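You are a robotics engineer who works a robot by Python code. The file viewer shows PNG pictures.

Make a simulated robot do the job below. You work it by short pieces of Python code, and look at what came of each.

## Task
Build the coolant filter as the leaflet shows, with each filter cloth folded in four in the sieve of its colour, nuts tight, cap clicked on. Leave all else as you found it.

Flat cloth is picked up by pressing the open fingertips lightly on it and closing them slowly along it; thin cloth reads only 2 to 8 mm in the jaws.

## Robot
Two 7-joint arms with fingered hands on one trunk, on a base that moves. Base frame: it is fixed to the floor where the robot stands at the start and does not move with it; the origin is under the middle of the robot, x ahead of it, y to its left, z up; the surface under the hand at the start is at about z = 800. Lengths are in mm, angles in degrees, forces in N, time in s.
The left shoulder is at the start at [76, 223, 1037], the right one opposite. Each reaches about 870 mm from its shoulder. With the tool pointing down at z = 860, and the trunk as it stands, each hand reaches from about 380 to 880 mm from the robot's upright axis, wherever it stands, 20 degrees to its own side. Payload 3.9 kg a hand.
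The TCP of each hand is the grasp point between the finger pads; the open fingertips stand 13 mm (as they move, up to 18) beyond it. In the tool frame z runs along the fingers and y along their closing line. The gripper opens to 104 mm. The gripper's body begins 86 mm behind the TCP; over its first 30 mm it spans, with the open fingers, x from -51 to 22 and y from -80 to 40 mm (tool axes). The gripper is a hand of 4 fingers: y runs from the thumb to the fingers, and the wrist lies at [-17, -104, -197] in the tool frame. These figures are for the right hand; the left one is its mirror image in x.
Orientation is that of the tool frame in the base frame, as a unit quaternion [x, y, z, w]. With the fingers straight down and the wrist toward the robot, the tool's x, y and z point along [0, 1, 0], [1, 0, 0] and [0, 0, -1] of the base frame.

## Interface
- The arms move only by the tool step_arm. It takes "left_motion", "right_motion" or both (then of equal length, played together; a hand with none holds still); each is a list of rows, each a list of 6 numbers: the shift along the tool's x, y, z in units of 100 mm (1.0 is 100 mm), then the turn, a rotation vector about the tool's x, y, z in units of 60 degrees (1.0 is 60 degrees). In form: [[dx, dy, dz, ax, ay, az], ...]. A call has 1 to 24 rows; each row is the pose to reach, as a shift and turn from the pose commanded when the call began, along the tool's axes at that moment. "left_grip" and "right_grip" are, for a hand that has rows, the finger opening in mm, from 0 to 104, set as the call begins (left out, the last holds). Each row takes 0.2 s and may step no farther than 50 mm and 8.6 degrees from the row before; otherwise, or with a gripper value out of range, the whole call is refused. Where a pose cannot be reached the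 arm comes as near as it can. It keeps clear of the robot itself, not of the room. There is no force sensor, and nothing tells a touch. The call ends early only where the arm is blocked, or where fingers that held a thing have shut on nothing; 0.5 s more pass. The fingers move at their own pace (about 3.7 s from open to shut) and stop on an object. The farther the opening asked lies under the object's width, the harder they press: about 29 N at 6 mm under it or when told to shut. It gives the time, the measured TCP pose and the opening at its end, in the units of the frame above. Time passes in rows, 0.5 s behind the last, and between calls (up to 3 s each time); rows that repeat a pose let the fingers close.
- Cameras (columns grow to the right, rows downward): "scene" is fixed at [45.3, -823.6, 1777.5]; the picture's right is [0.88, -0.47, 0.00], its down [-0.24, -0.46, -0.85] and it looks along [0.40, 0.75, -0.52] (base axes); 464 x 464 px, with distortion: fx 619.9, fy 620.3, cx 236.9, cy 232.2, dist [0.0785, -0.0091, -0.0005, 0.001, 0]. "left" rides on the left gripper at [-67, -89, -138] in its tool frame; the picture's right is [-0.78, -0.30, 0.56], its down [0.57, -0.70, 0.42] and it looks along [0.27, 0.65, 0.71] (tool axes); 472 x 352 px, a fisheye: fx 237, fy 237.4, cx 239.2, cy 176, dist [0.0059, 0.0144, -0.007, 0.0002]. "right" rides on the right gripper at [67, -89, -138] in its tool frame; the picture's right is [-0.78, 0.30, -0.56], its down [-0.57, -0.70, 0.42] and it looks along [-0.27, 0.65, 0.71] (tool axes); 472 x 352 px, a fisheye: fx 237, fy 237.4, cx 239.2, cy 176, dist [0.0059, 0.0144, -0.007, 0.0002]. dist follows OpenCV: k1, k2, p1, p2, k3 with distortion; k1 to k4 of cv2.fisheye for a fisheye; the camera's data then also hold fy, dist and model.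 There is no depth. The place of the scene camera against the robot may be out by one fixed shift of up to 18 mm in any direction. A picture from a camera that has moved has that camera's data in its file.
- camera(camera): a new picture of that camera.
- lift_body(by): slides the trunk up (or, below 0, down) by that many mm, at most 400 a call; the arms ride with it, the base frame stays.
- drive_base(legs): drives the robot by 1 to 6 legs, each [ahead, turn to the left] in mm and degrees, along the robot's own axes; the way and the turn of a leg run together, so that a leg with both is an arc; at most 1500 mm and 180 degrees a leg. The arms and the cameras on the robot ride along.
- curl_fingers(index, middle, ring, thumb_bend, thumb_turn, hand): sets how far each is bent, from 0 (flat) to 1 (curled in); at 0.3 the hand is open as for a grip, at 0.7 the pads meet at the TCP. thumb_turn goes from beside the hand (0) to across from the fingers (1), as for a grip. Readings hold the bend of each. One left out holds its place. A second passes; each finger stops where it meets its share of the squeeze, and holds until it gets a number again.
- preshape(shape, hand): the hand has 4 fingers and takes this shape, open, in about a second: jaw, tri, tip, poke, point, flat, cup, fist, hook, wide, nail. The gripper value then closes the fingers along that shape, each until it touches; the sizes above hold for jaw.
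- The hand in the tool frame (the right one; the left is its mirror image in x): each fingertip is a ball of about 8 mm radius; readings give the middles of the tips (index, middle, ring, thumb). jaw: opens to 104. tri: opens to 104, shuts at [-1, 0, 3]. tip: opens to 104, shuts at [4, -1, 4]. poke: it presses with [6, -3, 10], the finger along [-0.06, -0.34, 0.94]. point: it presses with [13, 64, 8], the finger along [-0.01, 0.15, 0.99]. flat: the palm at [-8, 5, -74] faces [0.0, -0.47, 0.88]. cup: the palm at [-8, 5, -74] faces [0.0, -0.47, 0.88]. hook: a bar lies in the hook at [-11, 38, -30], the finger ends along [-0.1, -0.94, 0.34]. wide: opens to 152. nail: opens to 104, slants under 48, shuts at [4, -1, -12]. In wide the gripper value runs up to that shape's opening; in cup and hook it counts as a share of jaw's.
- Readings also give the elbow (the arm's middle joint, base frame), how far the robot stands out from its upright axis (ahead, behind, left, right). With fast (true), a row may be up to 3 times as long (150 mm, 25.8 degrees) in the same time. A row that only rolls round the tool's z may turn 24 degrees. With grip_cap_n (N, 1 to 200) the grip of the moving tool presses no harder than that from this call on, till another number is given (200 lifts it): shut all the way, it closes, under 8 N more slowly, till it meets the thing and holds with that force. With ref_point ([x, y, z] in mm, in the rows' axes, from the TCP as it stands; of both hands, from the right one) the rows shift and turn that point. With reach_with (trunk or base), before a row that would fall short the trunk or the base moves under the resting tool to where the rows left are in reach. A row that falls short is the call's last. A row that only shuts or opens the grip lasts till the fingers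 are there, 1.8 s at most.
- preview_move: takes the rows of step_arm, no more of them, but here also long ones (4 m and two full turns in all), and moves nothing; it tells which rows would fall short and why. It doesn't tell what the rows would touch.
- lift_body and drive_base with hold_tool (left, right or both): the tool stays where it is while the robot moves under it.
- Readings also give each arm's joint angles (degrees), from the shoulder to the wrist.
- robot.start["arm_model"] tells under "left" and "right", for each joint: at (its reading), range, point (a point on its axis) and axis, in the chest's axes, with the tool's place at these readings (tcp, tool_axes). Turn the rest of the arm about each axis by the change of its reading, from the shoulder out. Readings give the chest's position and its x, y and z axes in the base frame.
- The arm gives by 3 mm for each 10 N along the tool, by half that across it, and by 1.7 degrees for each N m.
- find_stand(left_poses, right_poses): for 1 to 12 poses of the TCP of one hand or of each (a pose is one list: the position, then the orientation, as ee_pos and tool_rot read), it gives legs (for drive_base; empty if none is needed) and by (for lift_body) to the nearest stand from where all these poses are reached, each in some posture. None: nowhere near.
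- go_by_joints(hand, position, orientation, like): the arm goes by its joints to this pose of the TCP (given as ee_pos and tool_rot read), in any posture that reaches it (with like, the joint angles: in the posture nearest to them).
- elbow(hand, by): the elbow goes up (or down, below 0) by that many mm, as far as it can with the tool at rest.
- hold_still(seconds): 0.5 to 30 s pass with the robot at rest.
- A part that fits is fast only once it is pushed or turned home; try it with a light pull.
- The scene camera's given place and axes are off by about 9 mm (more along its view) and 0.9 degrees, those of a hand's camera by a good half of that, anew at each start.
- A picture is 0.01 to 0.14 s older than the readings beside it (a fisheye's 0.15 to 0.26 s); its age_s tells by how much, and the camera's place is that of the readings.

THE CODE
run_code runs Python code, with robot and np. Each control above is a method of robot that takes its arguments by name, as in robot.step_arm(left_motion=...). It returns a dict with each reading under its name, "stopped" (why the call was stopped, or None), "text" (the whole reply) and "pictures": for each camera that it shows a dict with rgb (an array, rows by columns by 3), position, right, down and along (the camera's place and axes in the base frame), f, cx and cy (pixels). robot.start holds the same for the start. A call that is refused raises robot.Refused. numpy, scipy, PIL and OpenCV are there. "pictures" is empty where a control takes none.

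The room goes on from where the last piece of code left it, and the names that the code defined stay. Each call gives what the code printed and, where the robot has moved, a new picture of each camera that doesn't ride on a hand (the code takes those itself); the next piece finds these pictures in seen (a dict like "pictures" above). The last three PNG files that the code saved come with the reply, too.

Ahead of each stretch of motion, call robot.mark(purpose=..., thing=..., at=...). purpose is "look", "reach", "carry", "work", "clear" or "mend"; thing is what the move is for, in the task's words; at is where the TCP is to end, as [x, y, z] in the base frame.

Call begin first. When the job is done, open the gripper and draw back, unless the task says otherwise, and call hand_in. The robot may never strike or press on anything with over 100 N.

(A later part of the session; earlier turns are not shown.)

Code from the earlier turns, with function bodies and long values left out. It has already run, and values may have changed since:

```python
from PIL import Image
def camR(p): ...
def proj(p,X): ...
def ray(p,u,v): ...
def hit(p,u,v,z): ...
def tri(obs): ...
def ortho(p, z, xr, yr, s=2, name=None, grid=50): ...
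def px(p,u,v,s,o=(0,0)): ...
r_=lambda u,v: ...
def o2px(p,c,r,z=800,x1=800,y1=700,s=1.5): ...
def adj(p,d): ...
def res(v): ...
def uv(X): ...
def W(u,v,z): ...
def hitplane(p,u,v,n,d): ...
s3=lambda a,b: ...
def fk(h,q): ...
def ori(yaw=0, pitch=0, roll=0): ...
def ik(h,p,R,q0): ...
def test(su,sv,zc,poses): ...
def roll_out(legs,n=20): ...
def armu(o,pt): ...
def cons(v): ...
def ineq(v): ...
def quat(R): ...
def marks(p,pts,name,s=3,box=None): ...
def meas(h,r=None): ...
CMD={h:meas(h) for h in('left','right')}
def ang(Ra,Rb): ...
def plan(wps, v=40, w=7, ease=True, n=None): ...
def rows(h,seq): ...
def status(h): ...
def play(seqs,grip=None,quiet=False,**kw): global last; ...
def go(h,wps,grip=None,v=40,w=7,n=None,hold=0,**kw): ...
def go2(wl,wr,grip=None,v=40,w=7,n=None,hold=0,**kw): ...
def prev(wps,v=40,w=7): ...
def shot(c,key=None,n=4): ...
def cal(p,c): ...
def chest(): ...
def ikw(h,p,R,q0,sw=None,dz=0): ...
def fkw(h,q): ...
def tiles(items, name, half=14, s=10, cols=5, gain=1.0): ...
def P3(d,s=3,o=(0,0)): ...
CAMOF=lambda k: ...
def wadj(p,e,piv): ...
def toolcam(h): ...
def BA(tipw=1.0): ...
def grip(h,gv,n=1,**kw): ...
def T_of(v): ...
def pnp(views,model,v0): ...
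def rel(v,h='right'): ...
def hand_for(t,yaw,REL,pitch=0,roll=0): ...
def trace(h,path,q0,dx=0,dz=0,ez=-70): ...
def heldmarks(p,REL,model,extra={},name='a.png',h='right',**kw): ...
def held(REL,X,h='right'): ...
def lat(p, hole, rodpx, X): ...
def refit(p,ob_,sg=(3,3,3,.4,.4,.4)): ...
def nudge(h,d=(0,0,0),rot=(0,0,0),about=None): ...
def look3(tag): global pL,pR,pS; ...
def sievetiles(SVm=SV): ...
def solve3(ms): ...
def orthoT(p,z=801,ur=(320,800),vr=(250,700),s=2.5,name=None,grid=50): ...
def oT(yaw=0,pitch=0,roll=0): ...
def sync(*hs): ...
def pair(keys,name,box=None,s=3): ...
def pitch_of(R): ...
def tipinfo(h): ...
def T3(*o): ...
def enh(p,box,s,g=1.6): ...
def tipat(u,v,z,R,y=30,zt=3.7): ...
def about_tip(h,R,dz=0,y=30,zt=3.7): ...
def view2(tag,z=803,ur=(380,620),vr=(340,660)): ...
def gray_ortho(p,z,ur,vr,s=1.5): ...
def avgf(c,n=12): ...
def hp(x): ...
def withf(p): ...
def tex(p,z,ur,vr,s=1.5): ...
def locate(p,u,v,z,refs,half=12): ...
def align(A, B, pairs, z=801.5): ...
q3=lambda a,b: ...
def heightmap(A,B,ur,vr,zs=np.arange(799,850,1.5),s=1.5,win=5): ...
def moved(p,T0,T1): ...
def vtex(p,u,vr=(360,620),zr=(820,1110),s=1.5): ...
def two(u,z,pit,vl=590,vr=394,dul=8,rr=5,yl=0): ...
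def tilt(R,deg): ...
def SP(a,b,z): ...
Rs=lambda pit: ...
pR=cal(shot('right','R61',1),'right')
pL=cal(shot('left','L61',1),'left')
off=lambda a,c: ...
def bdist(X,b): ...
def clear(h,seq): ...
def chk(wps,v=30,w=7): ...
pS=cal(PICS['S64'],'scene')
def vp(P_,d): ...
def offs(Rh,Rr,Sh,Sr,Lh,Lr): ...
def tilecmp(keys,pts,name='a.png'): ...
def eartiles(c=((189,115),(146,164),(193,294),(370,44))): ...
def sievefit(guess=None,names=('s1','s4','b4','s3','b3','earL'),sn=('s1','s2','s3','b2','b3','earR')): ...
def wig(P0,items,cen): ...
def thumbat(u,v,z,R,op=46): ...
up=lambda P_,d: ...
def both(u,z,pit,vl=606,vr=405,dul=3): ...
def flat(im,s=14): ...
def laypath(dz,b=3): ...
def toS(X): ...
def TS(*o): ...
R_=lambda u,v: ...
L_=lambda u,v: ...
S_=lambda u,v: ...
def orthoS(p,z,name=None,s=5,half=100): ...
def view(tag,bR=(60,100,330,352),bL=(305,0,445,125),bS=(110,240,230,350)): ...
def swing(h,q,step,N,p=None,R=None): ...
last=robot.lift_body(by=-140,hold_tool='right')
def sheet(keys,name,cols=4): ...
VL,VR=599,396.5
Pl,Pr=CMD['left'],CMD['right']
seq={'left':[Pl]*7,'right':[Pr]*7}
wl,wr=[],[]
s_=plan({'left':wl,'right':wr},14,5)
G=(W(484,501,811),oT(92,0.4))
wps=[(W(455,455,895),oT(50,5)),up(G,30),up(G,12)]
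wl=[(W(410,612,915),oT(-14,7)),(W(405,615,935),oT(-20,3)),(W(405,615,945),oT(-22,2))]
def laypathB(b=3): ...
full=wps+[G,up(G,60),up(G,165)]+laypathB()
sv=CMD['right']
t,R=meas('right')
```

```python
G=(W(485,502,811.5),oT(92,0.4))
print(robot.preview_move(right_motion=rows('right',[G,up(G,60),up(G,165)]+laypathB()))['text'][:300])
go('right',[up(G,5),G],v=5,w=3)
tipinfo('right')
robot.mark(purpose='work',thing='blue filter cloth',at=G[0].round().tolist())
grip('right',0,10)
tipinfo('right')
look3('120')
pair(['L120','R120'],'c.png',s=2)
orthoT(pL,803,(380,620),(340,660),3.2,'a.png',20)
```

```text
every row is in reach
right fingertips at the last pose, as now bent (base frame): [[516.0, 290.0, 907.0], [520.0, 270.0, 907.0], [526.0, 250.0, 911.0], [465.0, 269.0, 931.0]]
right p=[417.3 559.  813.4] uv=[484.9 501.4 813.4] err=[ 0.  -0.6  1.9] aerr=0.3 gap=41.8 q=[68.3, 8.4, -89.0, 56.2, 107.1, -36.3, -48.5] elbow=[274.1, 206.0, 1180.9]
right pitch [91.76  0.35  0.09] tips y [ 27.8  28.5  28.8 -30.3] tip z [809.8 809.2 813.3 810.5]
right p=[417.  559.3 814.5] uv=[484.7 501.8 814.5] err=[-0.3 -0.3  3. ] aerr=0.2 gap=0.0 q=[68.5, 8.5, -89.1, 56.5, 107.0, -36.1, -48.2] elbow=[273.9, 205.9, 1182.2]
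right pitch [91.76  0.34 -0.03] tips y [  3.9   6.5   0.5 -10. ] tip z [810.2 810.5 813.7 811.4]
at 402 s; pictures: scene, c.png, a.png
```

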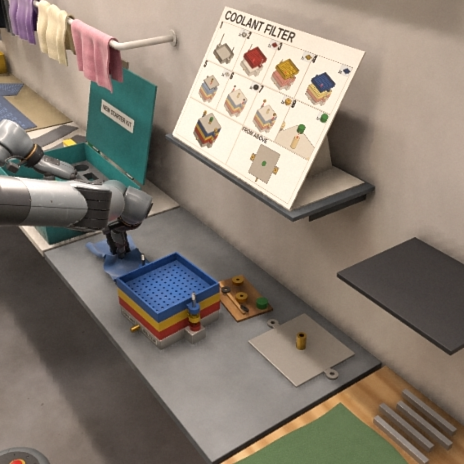

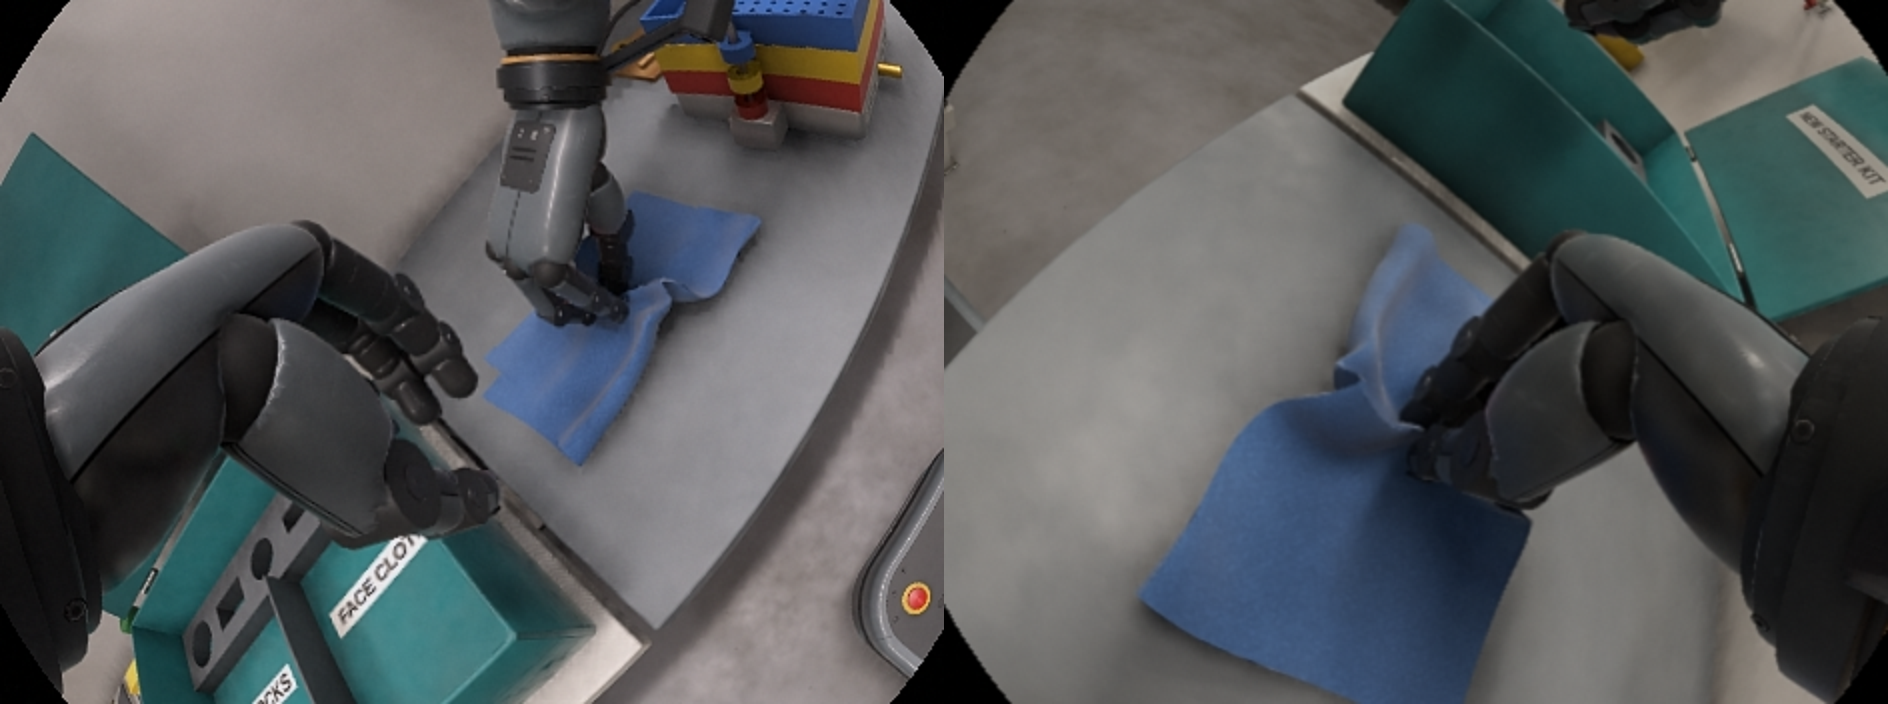

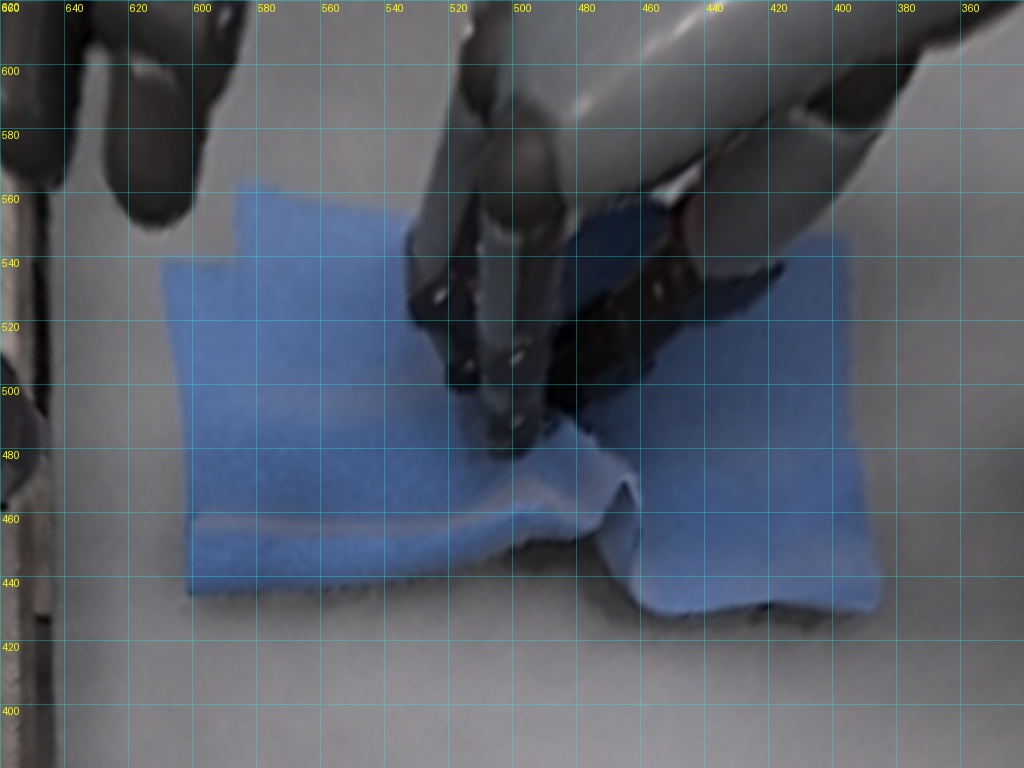

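```python
robot.mark(purpose='carry',thing='blue filter cloth',at=up(G,60)[0].round().tolist())
go('right',[up(G,10),up(G,60)],v=11,w=3)
tipinfo('right')
look3('121')
pair(['L121','R121'],'c.png',s=2)
Image.fromarray(enh(pS,(70,210,170,300),10)).save('b.png')
Image.fromarray(enh(pL,(230,70,400,250),6)).save('a.png')
```

```text
right p=[417.9 558.8 870.4] uv=[485.5 501.2 870.4] err=[ 0.6 -0.8 -1.1] aerr=0.4 gap=0.0 q=[75.4, 15.9, -90.9, 69.3, 106.7, -35.7, -38.9] elbow=[294.0, 182.1, 1221.1]
right pitch [91.76  0.25  0.21] tips y [ 3.6  4.   0.5 -6.4] tip z [867.  865.1 870.5 868. ]
at 403 s; pictures: scene, c.png, b.png, a.png
```

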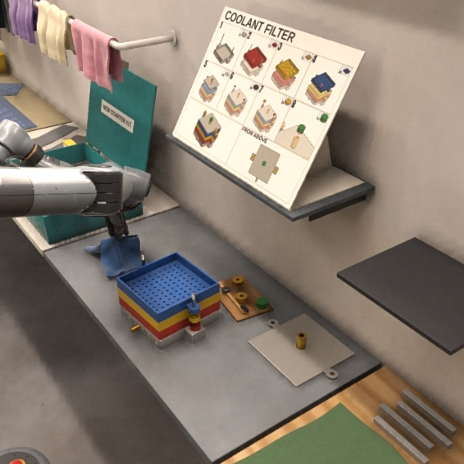

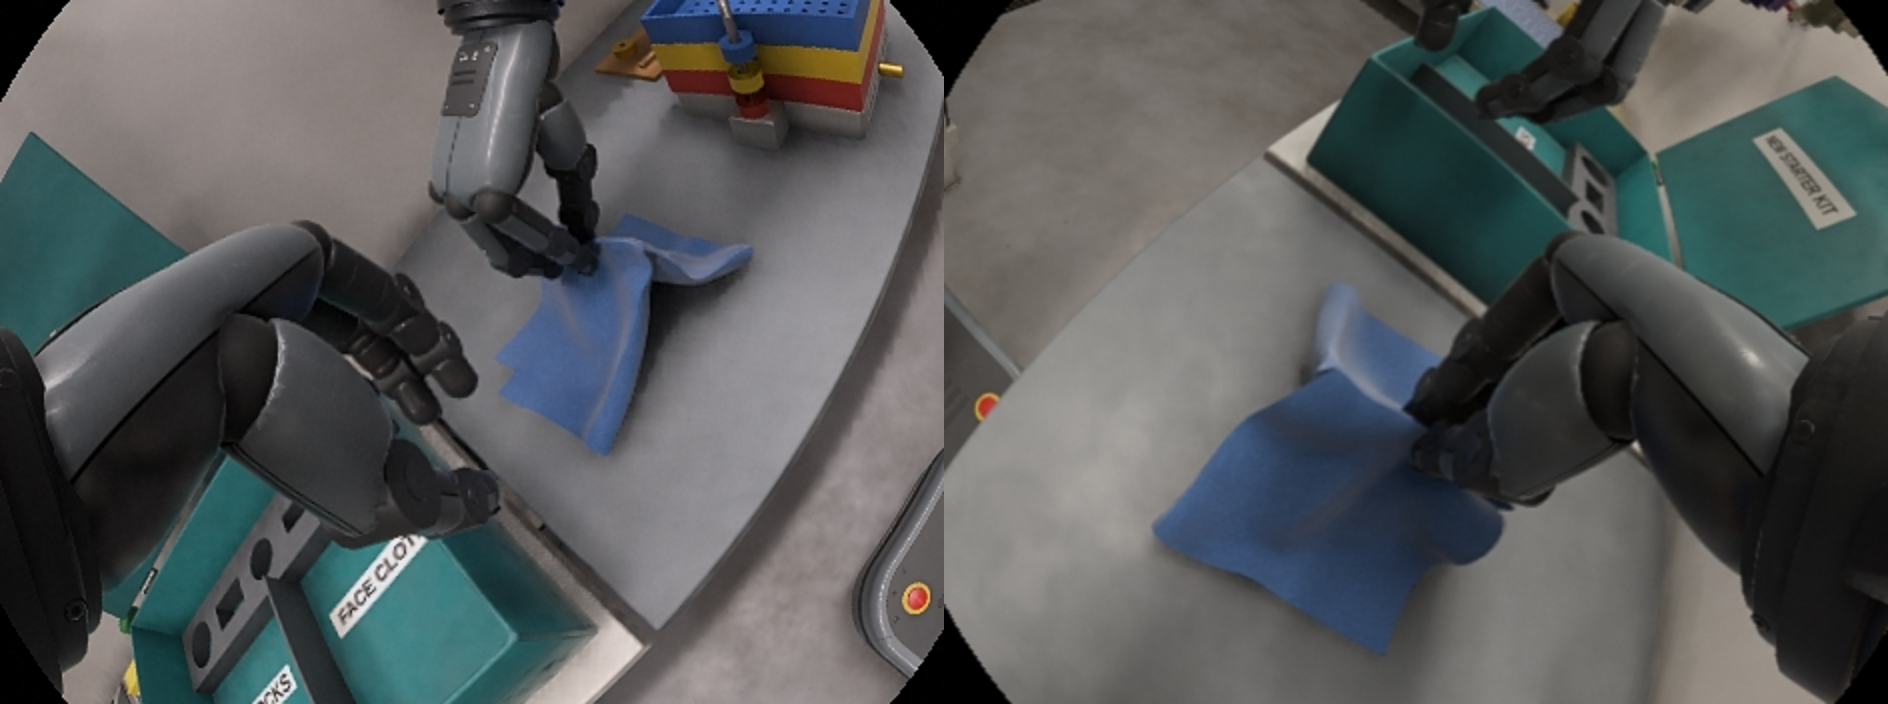

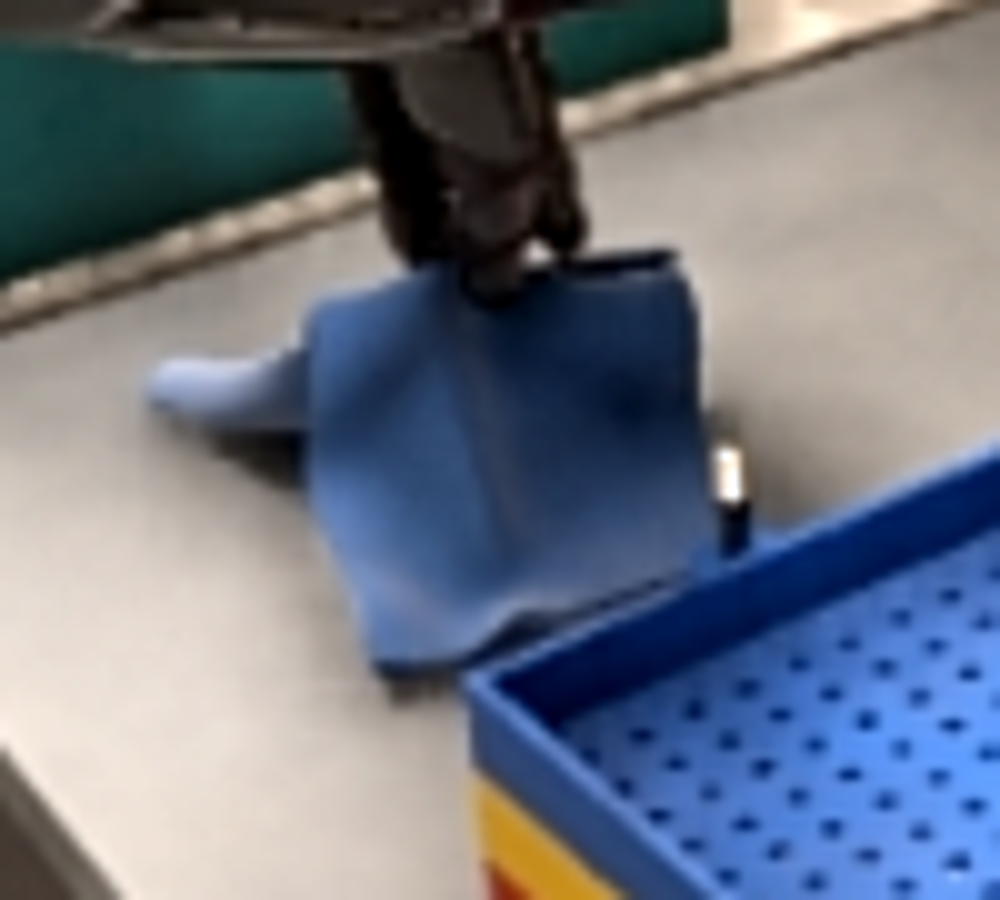

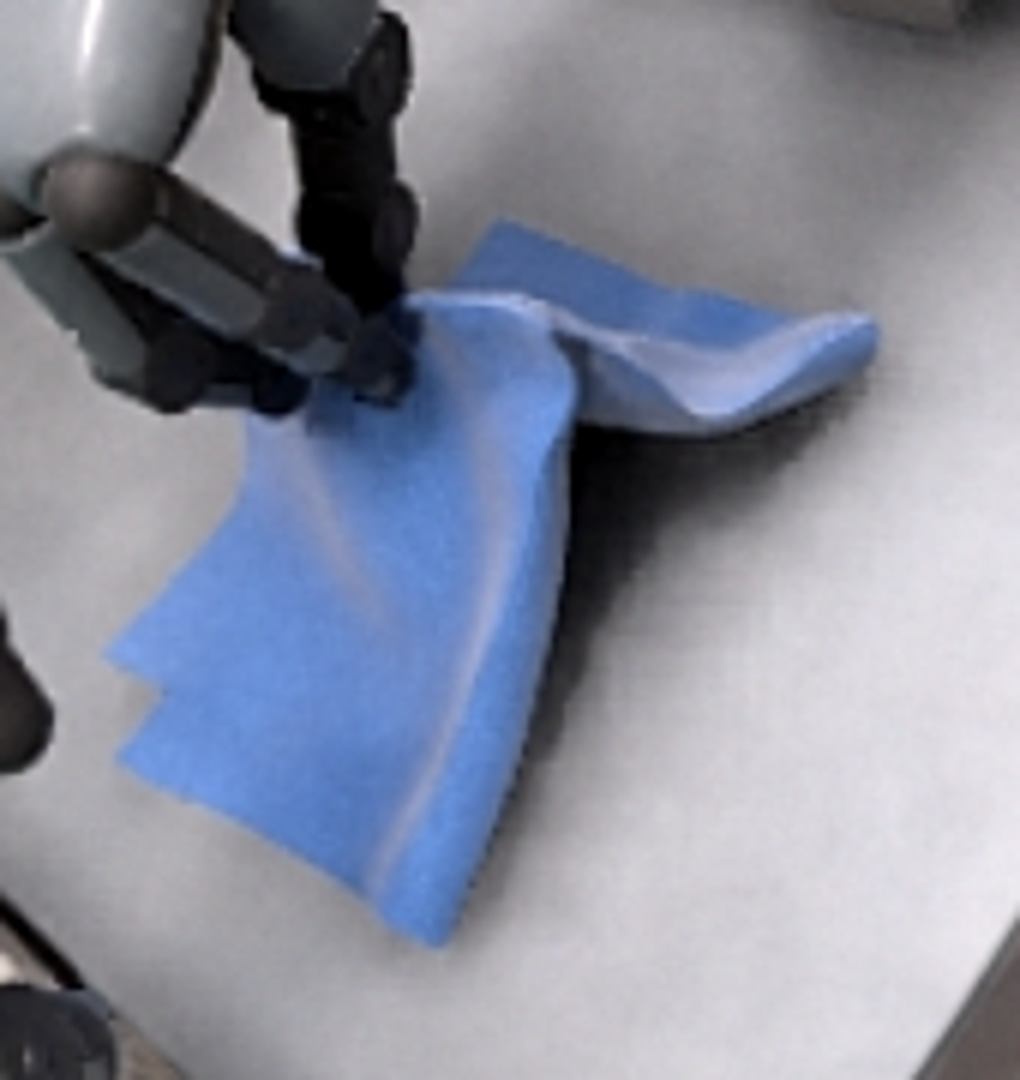

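```python
go('right',[up(G,108)],v=11,w=3)
tipinfo('right')
look3('122')
pair(['L122','R122'],'c.png',s=2)
Image.fromarray(enh(pS,(70,195,170,285),10)).save('b.png')
Image.fromarray(enh(pL,(220,70,390,250),6)).save('a.png')
```

```text
right p=[417.2 559.2 917.9] uv=[484.9 501.7 917.9] err=[-0.1 -0.4 -1.6] aerr=0.5 gap=0.0 q=[80.3, 20.3, -90.6, 76.3, 107.2, -36.7, -33.9] elbow=[303.0, 168.9, 1252.9]
right pitch [91.76  0.14  0.33] tips y [ 3.6  4.   0.5 -6.4] tip z [914.5 912.5 917.9 915.5]
at 405 s; pictures: scene, c.png, b.png, a.png
```

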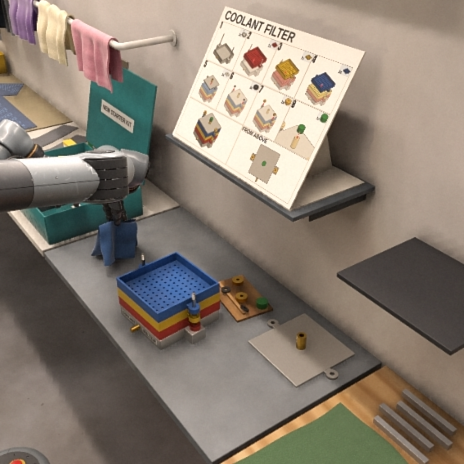

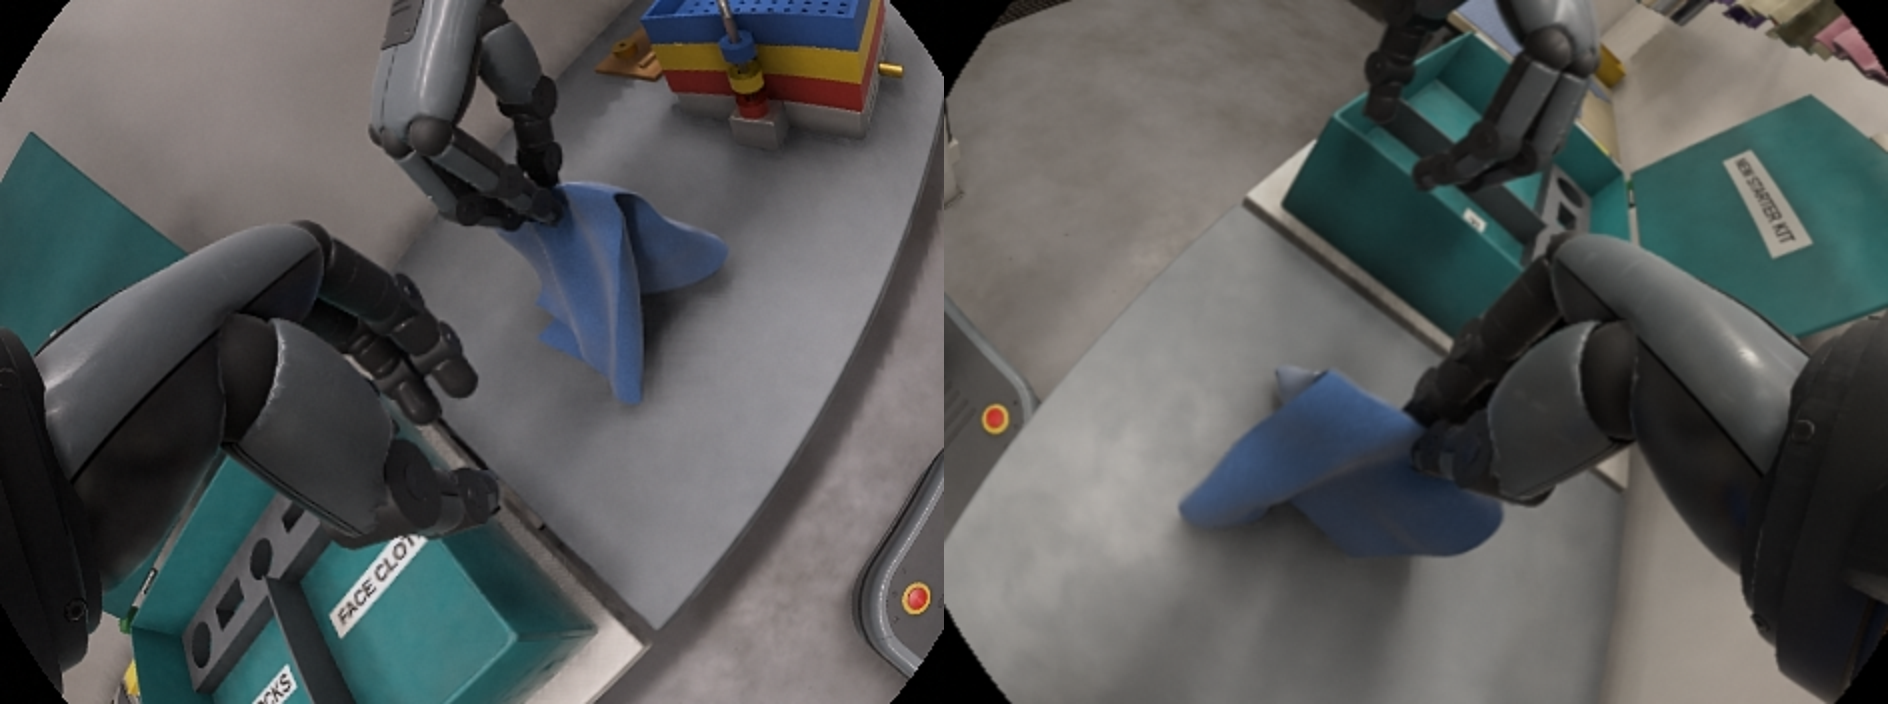

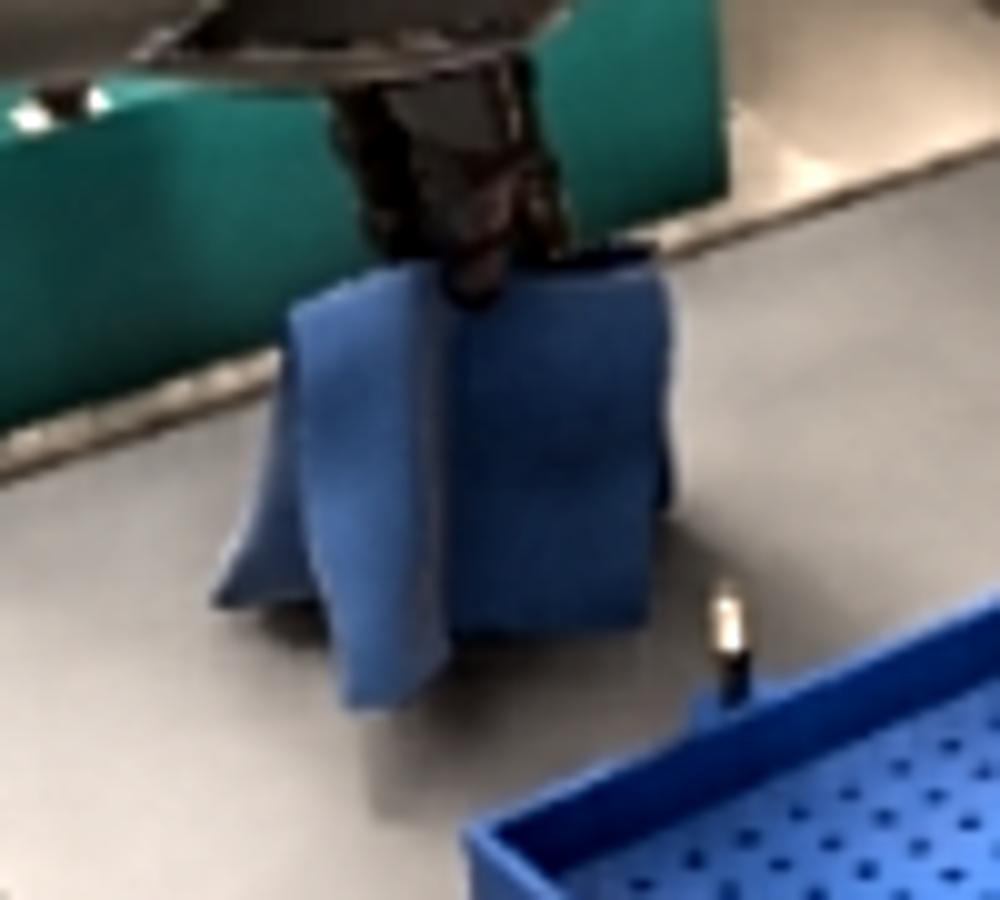

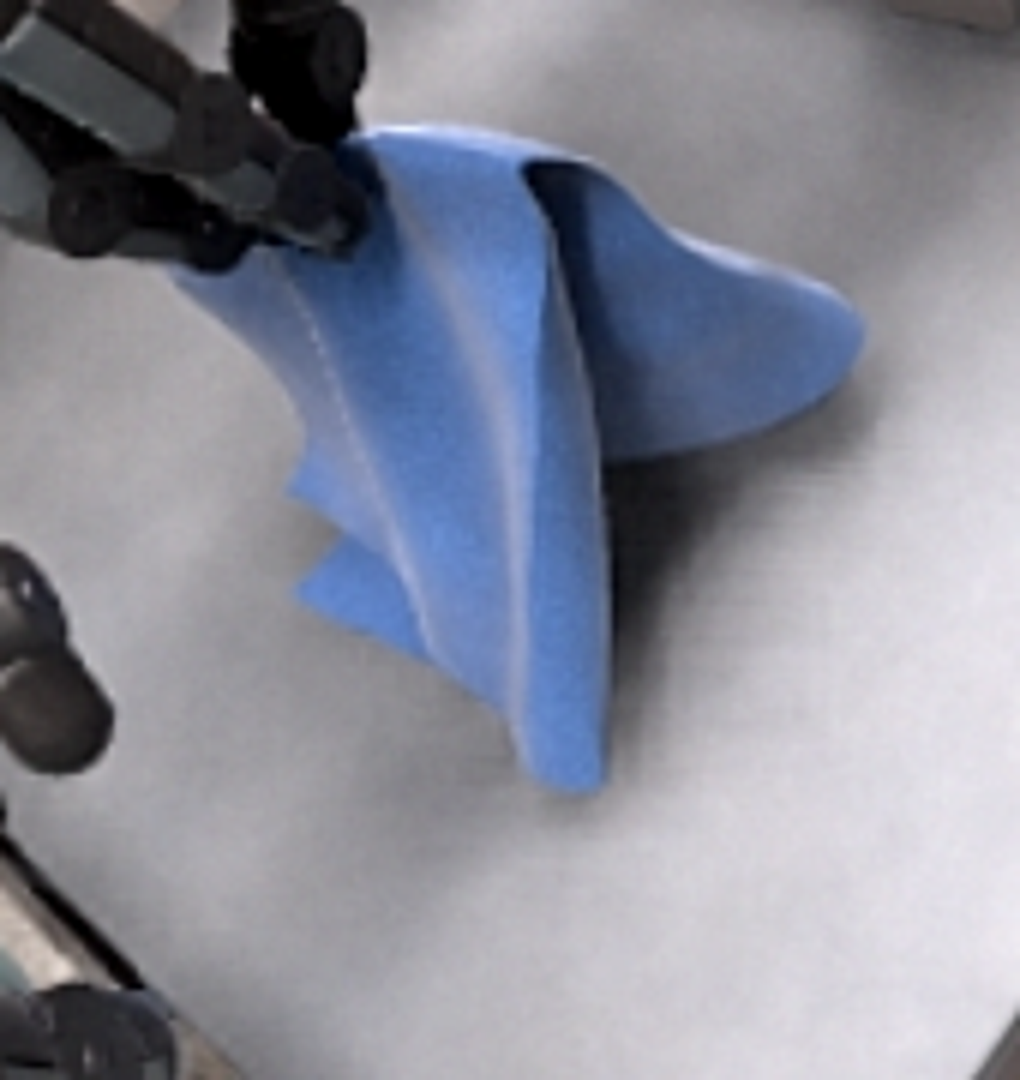

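```python
LP=laypathB()
wr=[up(G,170)]+LP[:3]
wl=[(W(408,612,960),oT(-23,2)),(W(415,600,985),oT(-25,1)),(W(425,580,1010),oT(-27,0)),(W(430,565,1025),oT(-28,0))]
chk({'left':wl,'right':wr},v=25,w=6)
s_=plan({'left':wl,'right':wr},25,6)
print(min(np.linalg.norm((a[0]+a[1]@np.array(x))-(b[0]+b[1]@np.array(y))) for a,b in zip(s_['left'],s_['right']) for x in([0,0,0],[-67,-92,-142],[17,-104,-197],[12,45,-72]) for y in([0,0,0],[67,-92,-142],[-17,-104,-197],[-12,45,-72])))
robot.mark(purpose='carry',thing='blue filter cloth',at=LP[-1][0].round().tolist())
play(s_)
look3('123')
pair(['L123','R123'],'c.png',s=2)
Image.fromarray(enh(pS,(90,200,220,330),8)).save('b.png')
Image.fromarray(enh(pL,(320,0,470,150),7)).save('a.png')
```

```text
left close: {}
right close: {}
19 rows; every row is in reach
left fingertips at the last pose, as now bent (base frame): [[373.0, 599.0, 1021.0], [379.0, 618.0, 1021.0], [387.0, 636.0, 1025.0], [332.0, 624.0, 1022.0]]
right fingertips at the last pose, as now bent (base frame): [[349.0, 259.0, 1056.0], [353.0, 242.0, 1055.0], [355.0, 224.0, 1061.0], [341.0, 247.0, 1062.0]]
75.94647890431679
left p=[ 355.8  615.  1025. ] uv=[ 431.1  564.8 1025. ] err=[ 1.1 -0.1 -0. ] aerr=0.2 gap=30.3 q=[13.3, 87.5, -31.2, 138.8, 52.2, -48.2, 38.9] elbow=[-22.1, 867.1, 1269.2]
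right p=[ 347.8  251.7 1060.8] uv=[ 377.   205.5 1060.8] err=[-0.4 -0.1 -1.2] aerr=0.4 gap=0.0 q=[113.2, 80.0, -119.5, 142.1, 75.3, -55.1, 78.4] elbow=[187.0, -60.0, 1433.0]
at 410 s; pictures: scene, c.png, b.png, a.png
```

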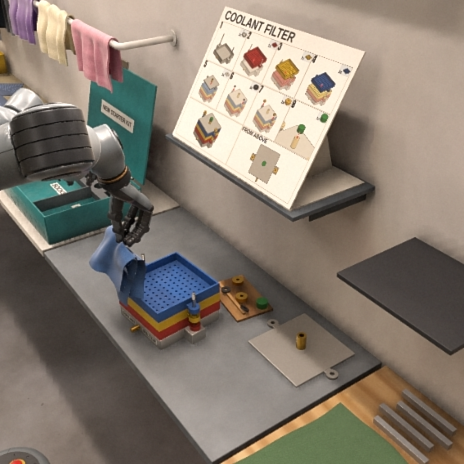

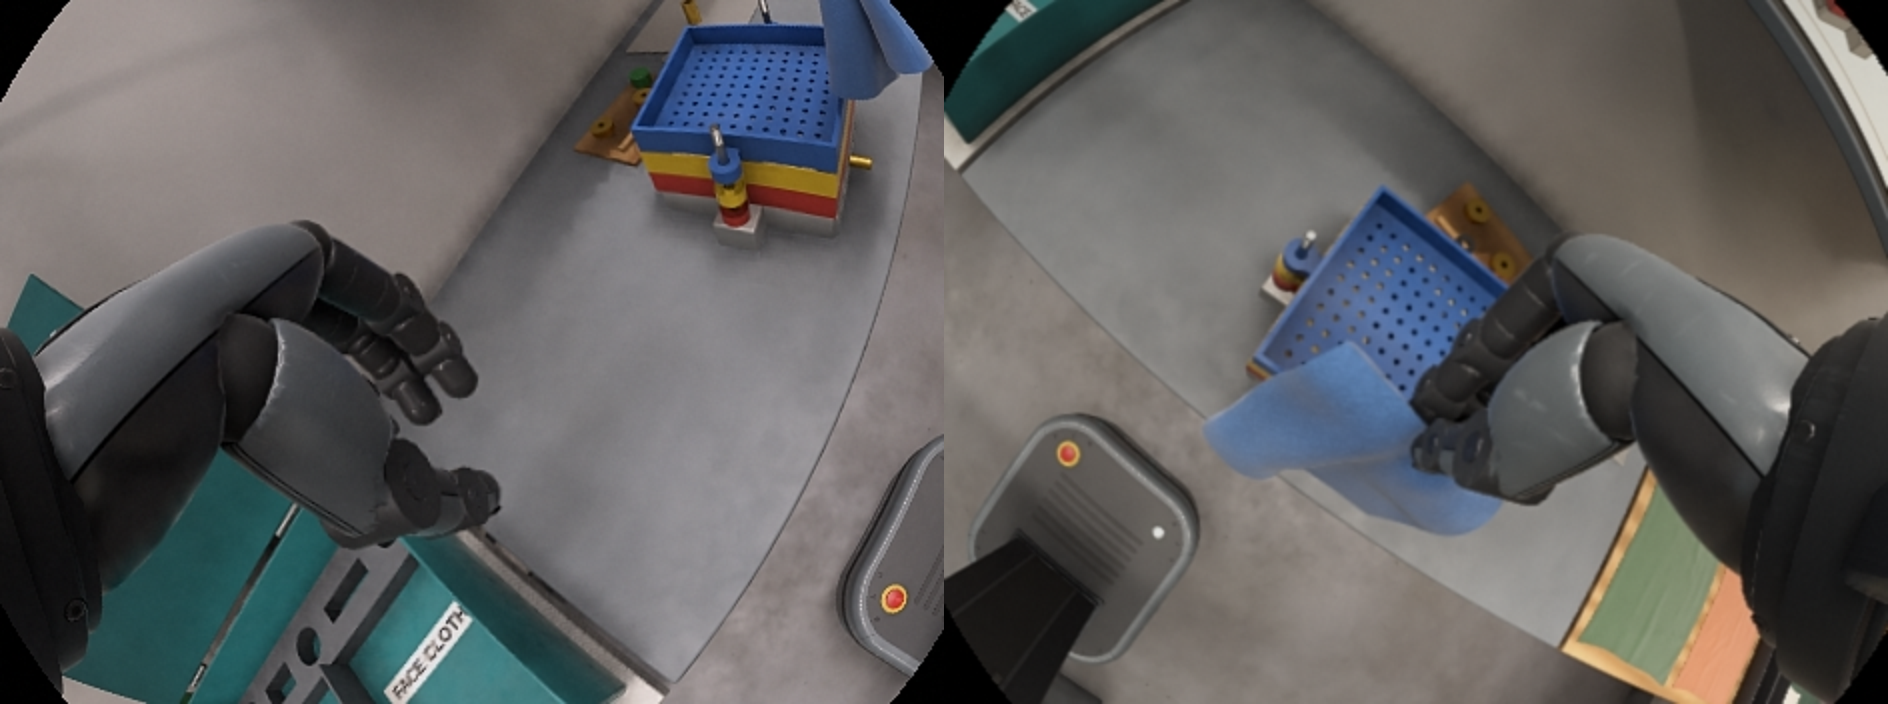

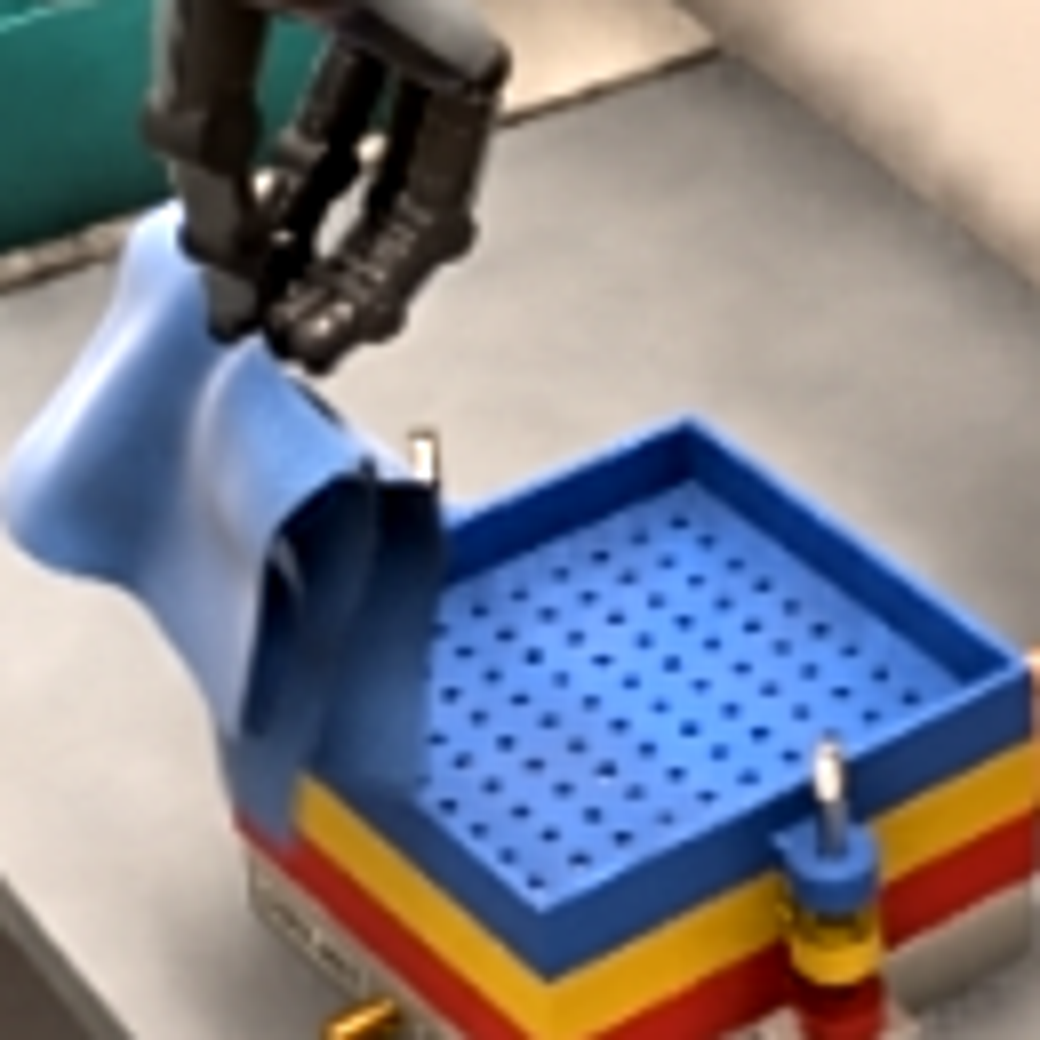

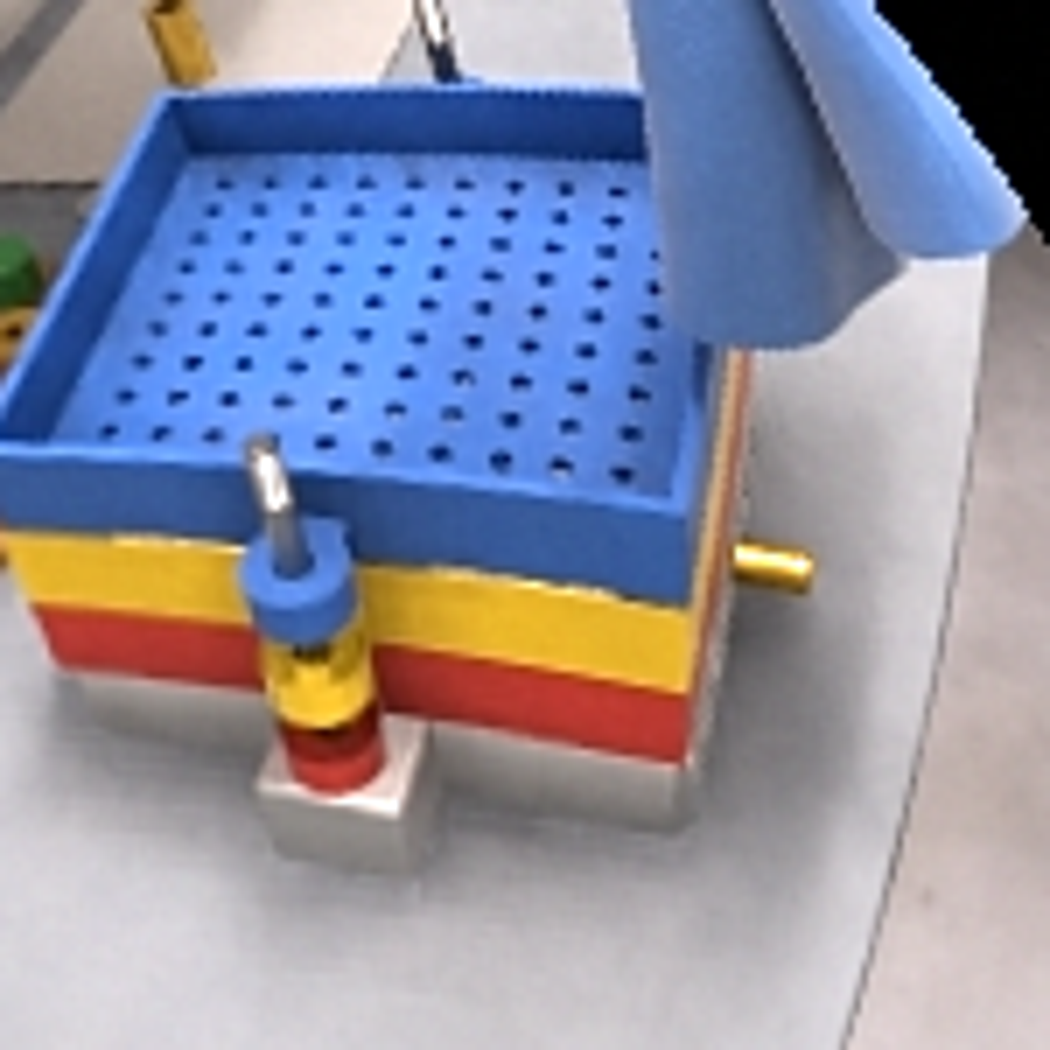

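```python
b=2
LP2=[(SP(-114,b+4,1045),Rs(-23)),(SP(-120,b,1005),Rs(-26)),(SP(-94,b,972),Rs(-28)),(SP(-35,b,948),Rs(-28)),(SP(20,b,934),Rs(-25)),(SP(47,b,923),Rs(-23))]
chk({'right':LP2},v=14,w=4)
L7=lambda u,v:px(pL,u,v,7,(320,0)); S8=lambda u,v:px(pS,u,v,8,(90,200))
print('upper tip',TS(L7(1025,225),S8(5,500)))
print('lower fold end',toS(hit(*L7(690,342),940)),toS(hit(*L7(800,345),940)))
print('right corners',toS(hit(*S8(420,790),950)),toS(hit(*S8(290,845),935)),toS(hit(*S8(240,740),955)))
```

```text
right close: {}
20 rows; every row is in reach
right fingertips at the last pose, as now bent (base frame): [[493.0, 282.0, 916.0], [499.0, 265.0, 917.0], [500.0, 247.0, 922.0], [488.0, 270.0, 923.0]]
upper tip (array([-148.9,   75.3,  983.7]), array([3., 3.]))
lower fold end [-87.4  66.1 940. ] [-109.5   62.5  940. ]
right corners [-108.4  -68.4  950. ] [-137.6  -48.8  935. ] [-136.   -24.9  955. ]
at 411 s; pictures: scene
```

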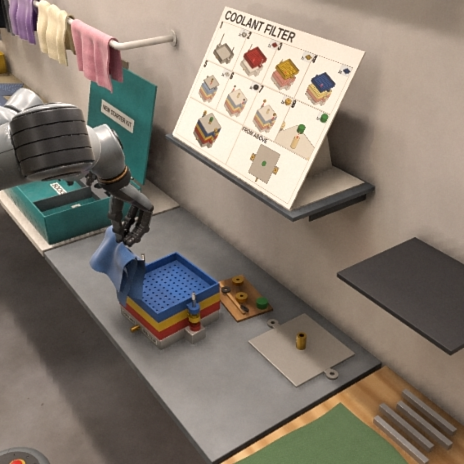

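```python
b=6
LP2=[(SP(-114,b+2,1045),Rs(-23)),(SP(-120,b,1005),Rs(-26)),(SP(-94,b,972),Rs(-28)),(SP(-35,b,948),Rs(-28)),(SP(15,b,935),Rs(-26)),(SP(40,b,925),Rs(-24))]
go('right',LP2,v=14,w=4)
view('124',bR=(60,100,330,352),bL=(305,0,445,125),bS=(110,230,230,340))
```

```text
right p=[485.7 277.6 924.8] uv=[517.  213.6 924.8] err=[-0.2 -0.1 -0.2] aerr=0.5 gap=0.0 q=[94.1, 50.0, -117.4, 99.9, 82.4, -43.0, 65.5] elbow=[288.0, 43.1, 1354.1]
at 415 s; pictures: scene, a.png, b.png, c.png
```

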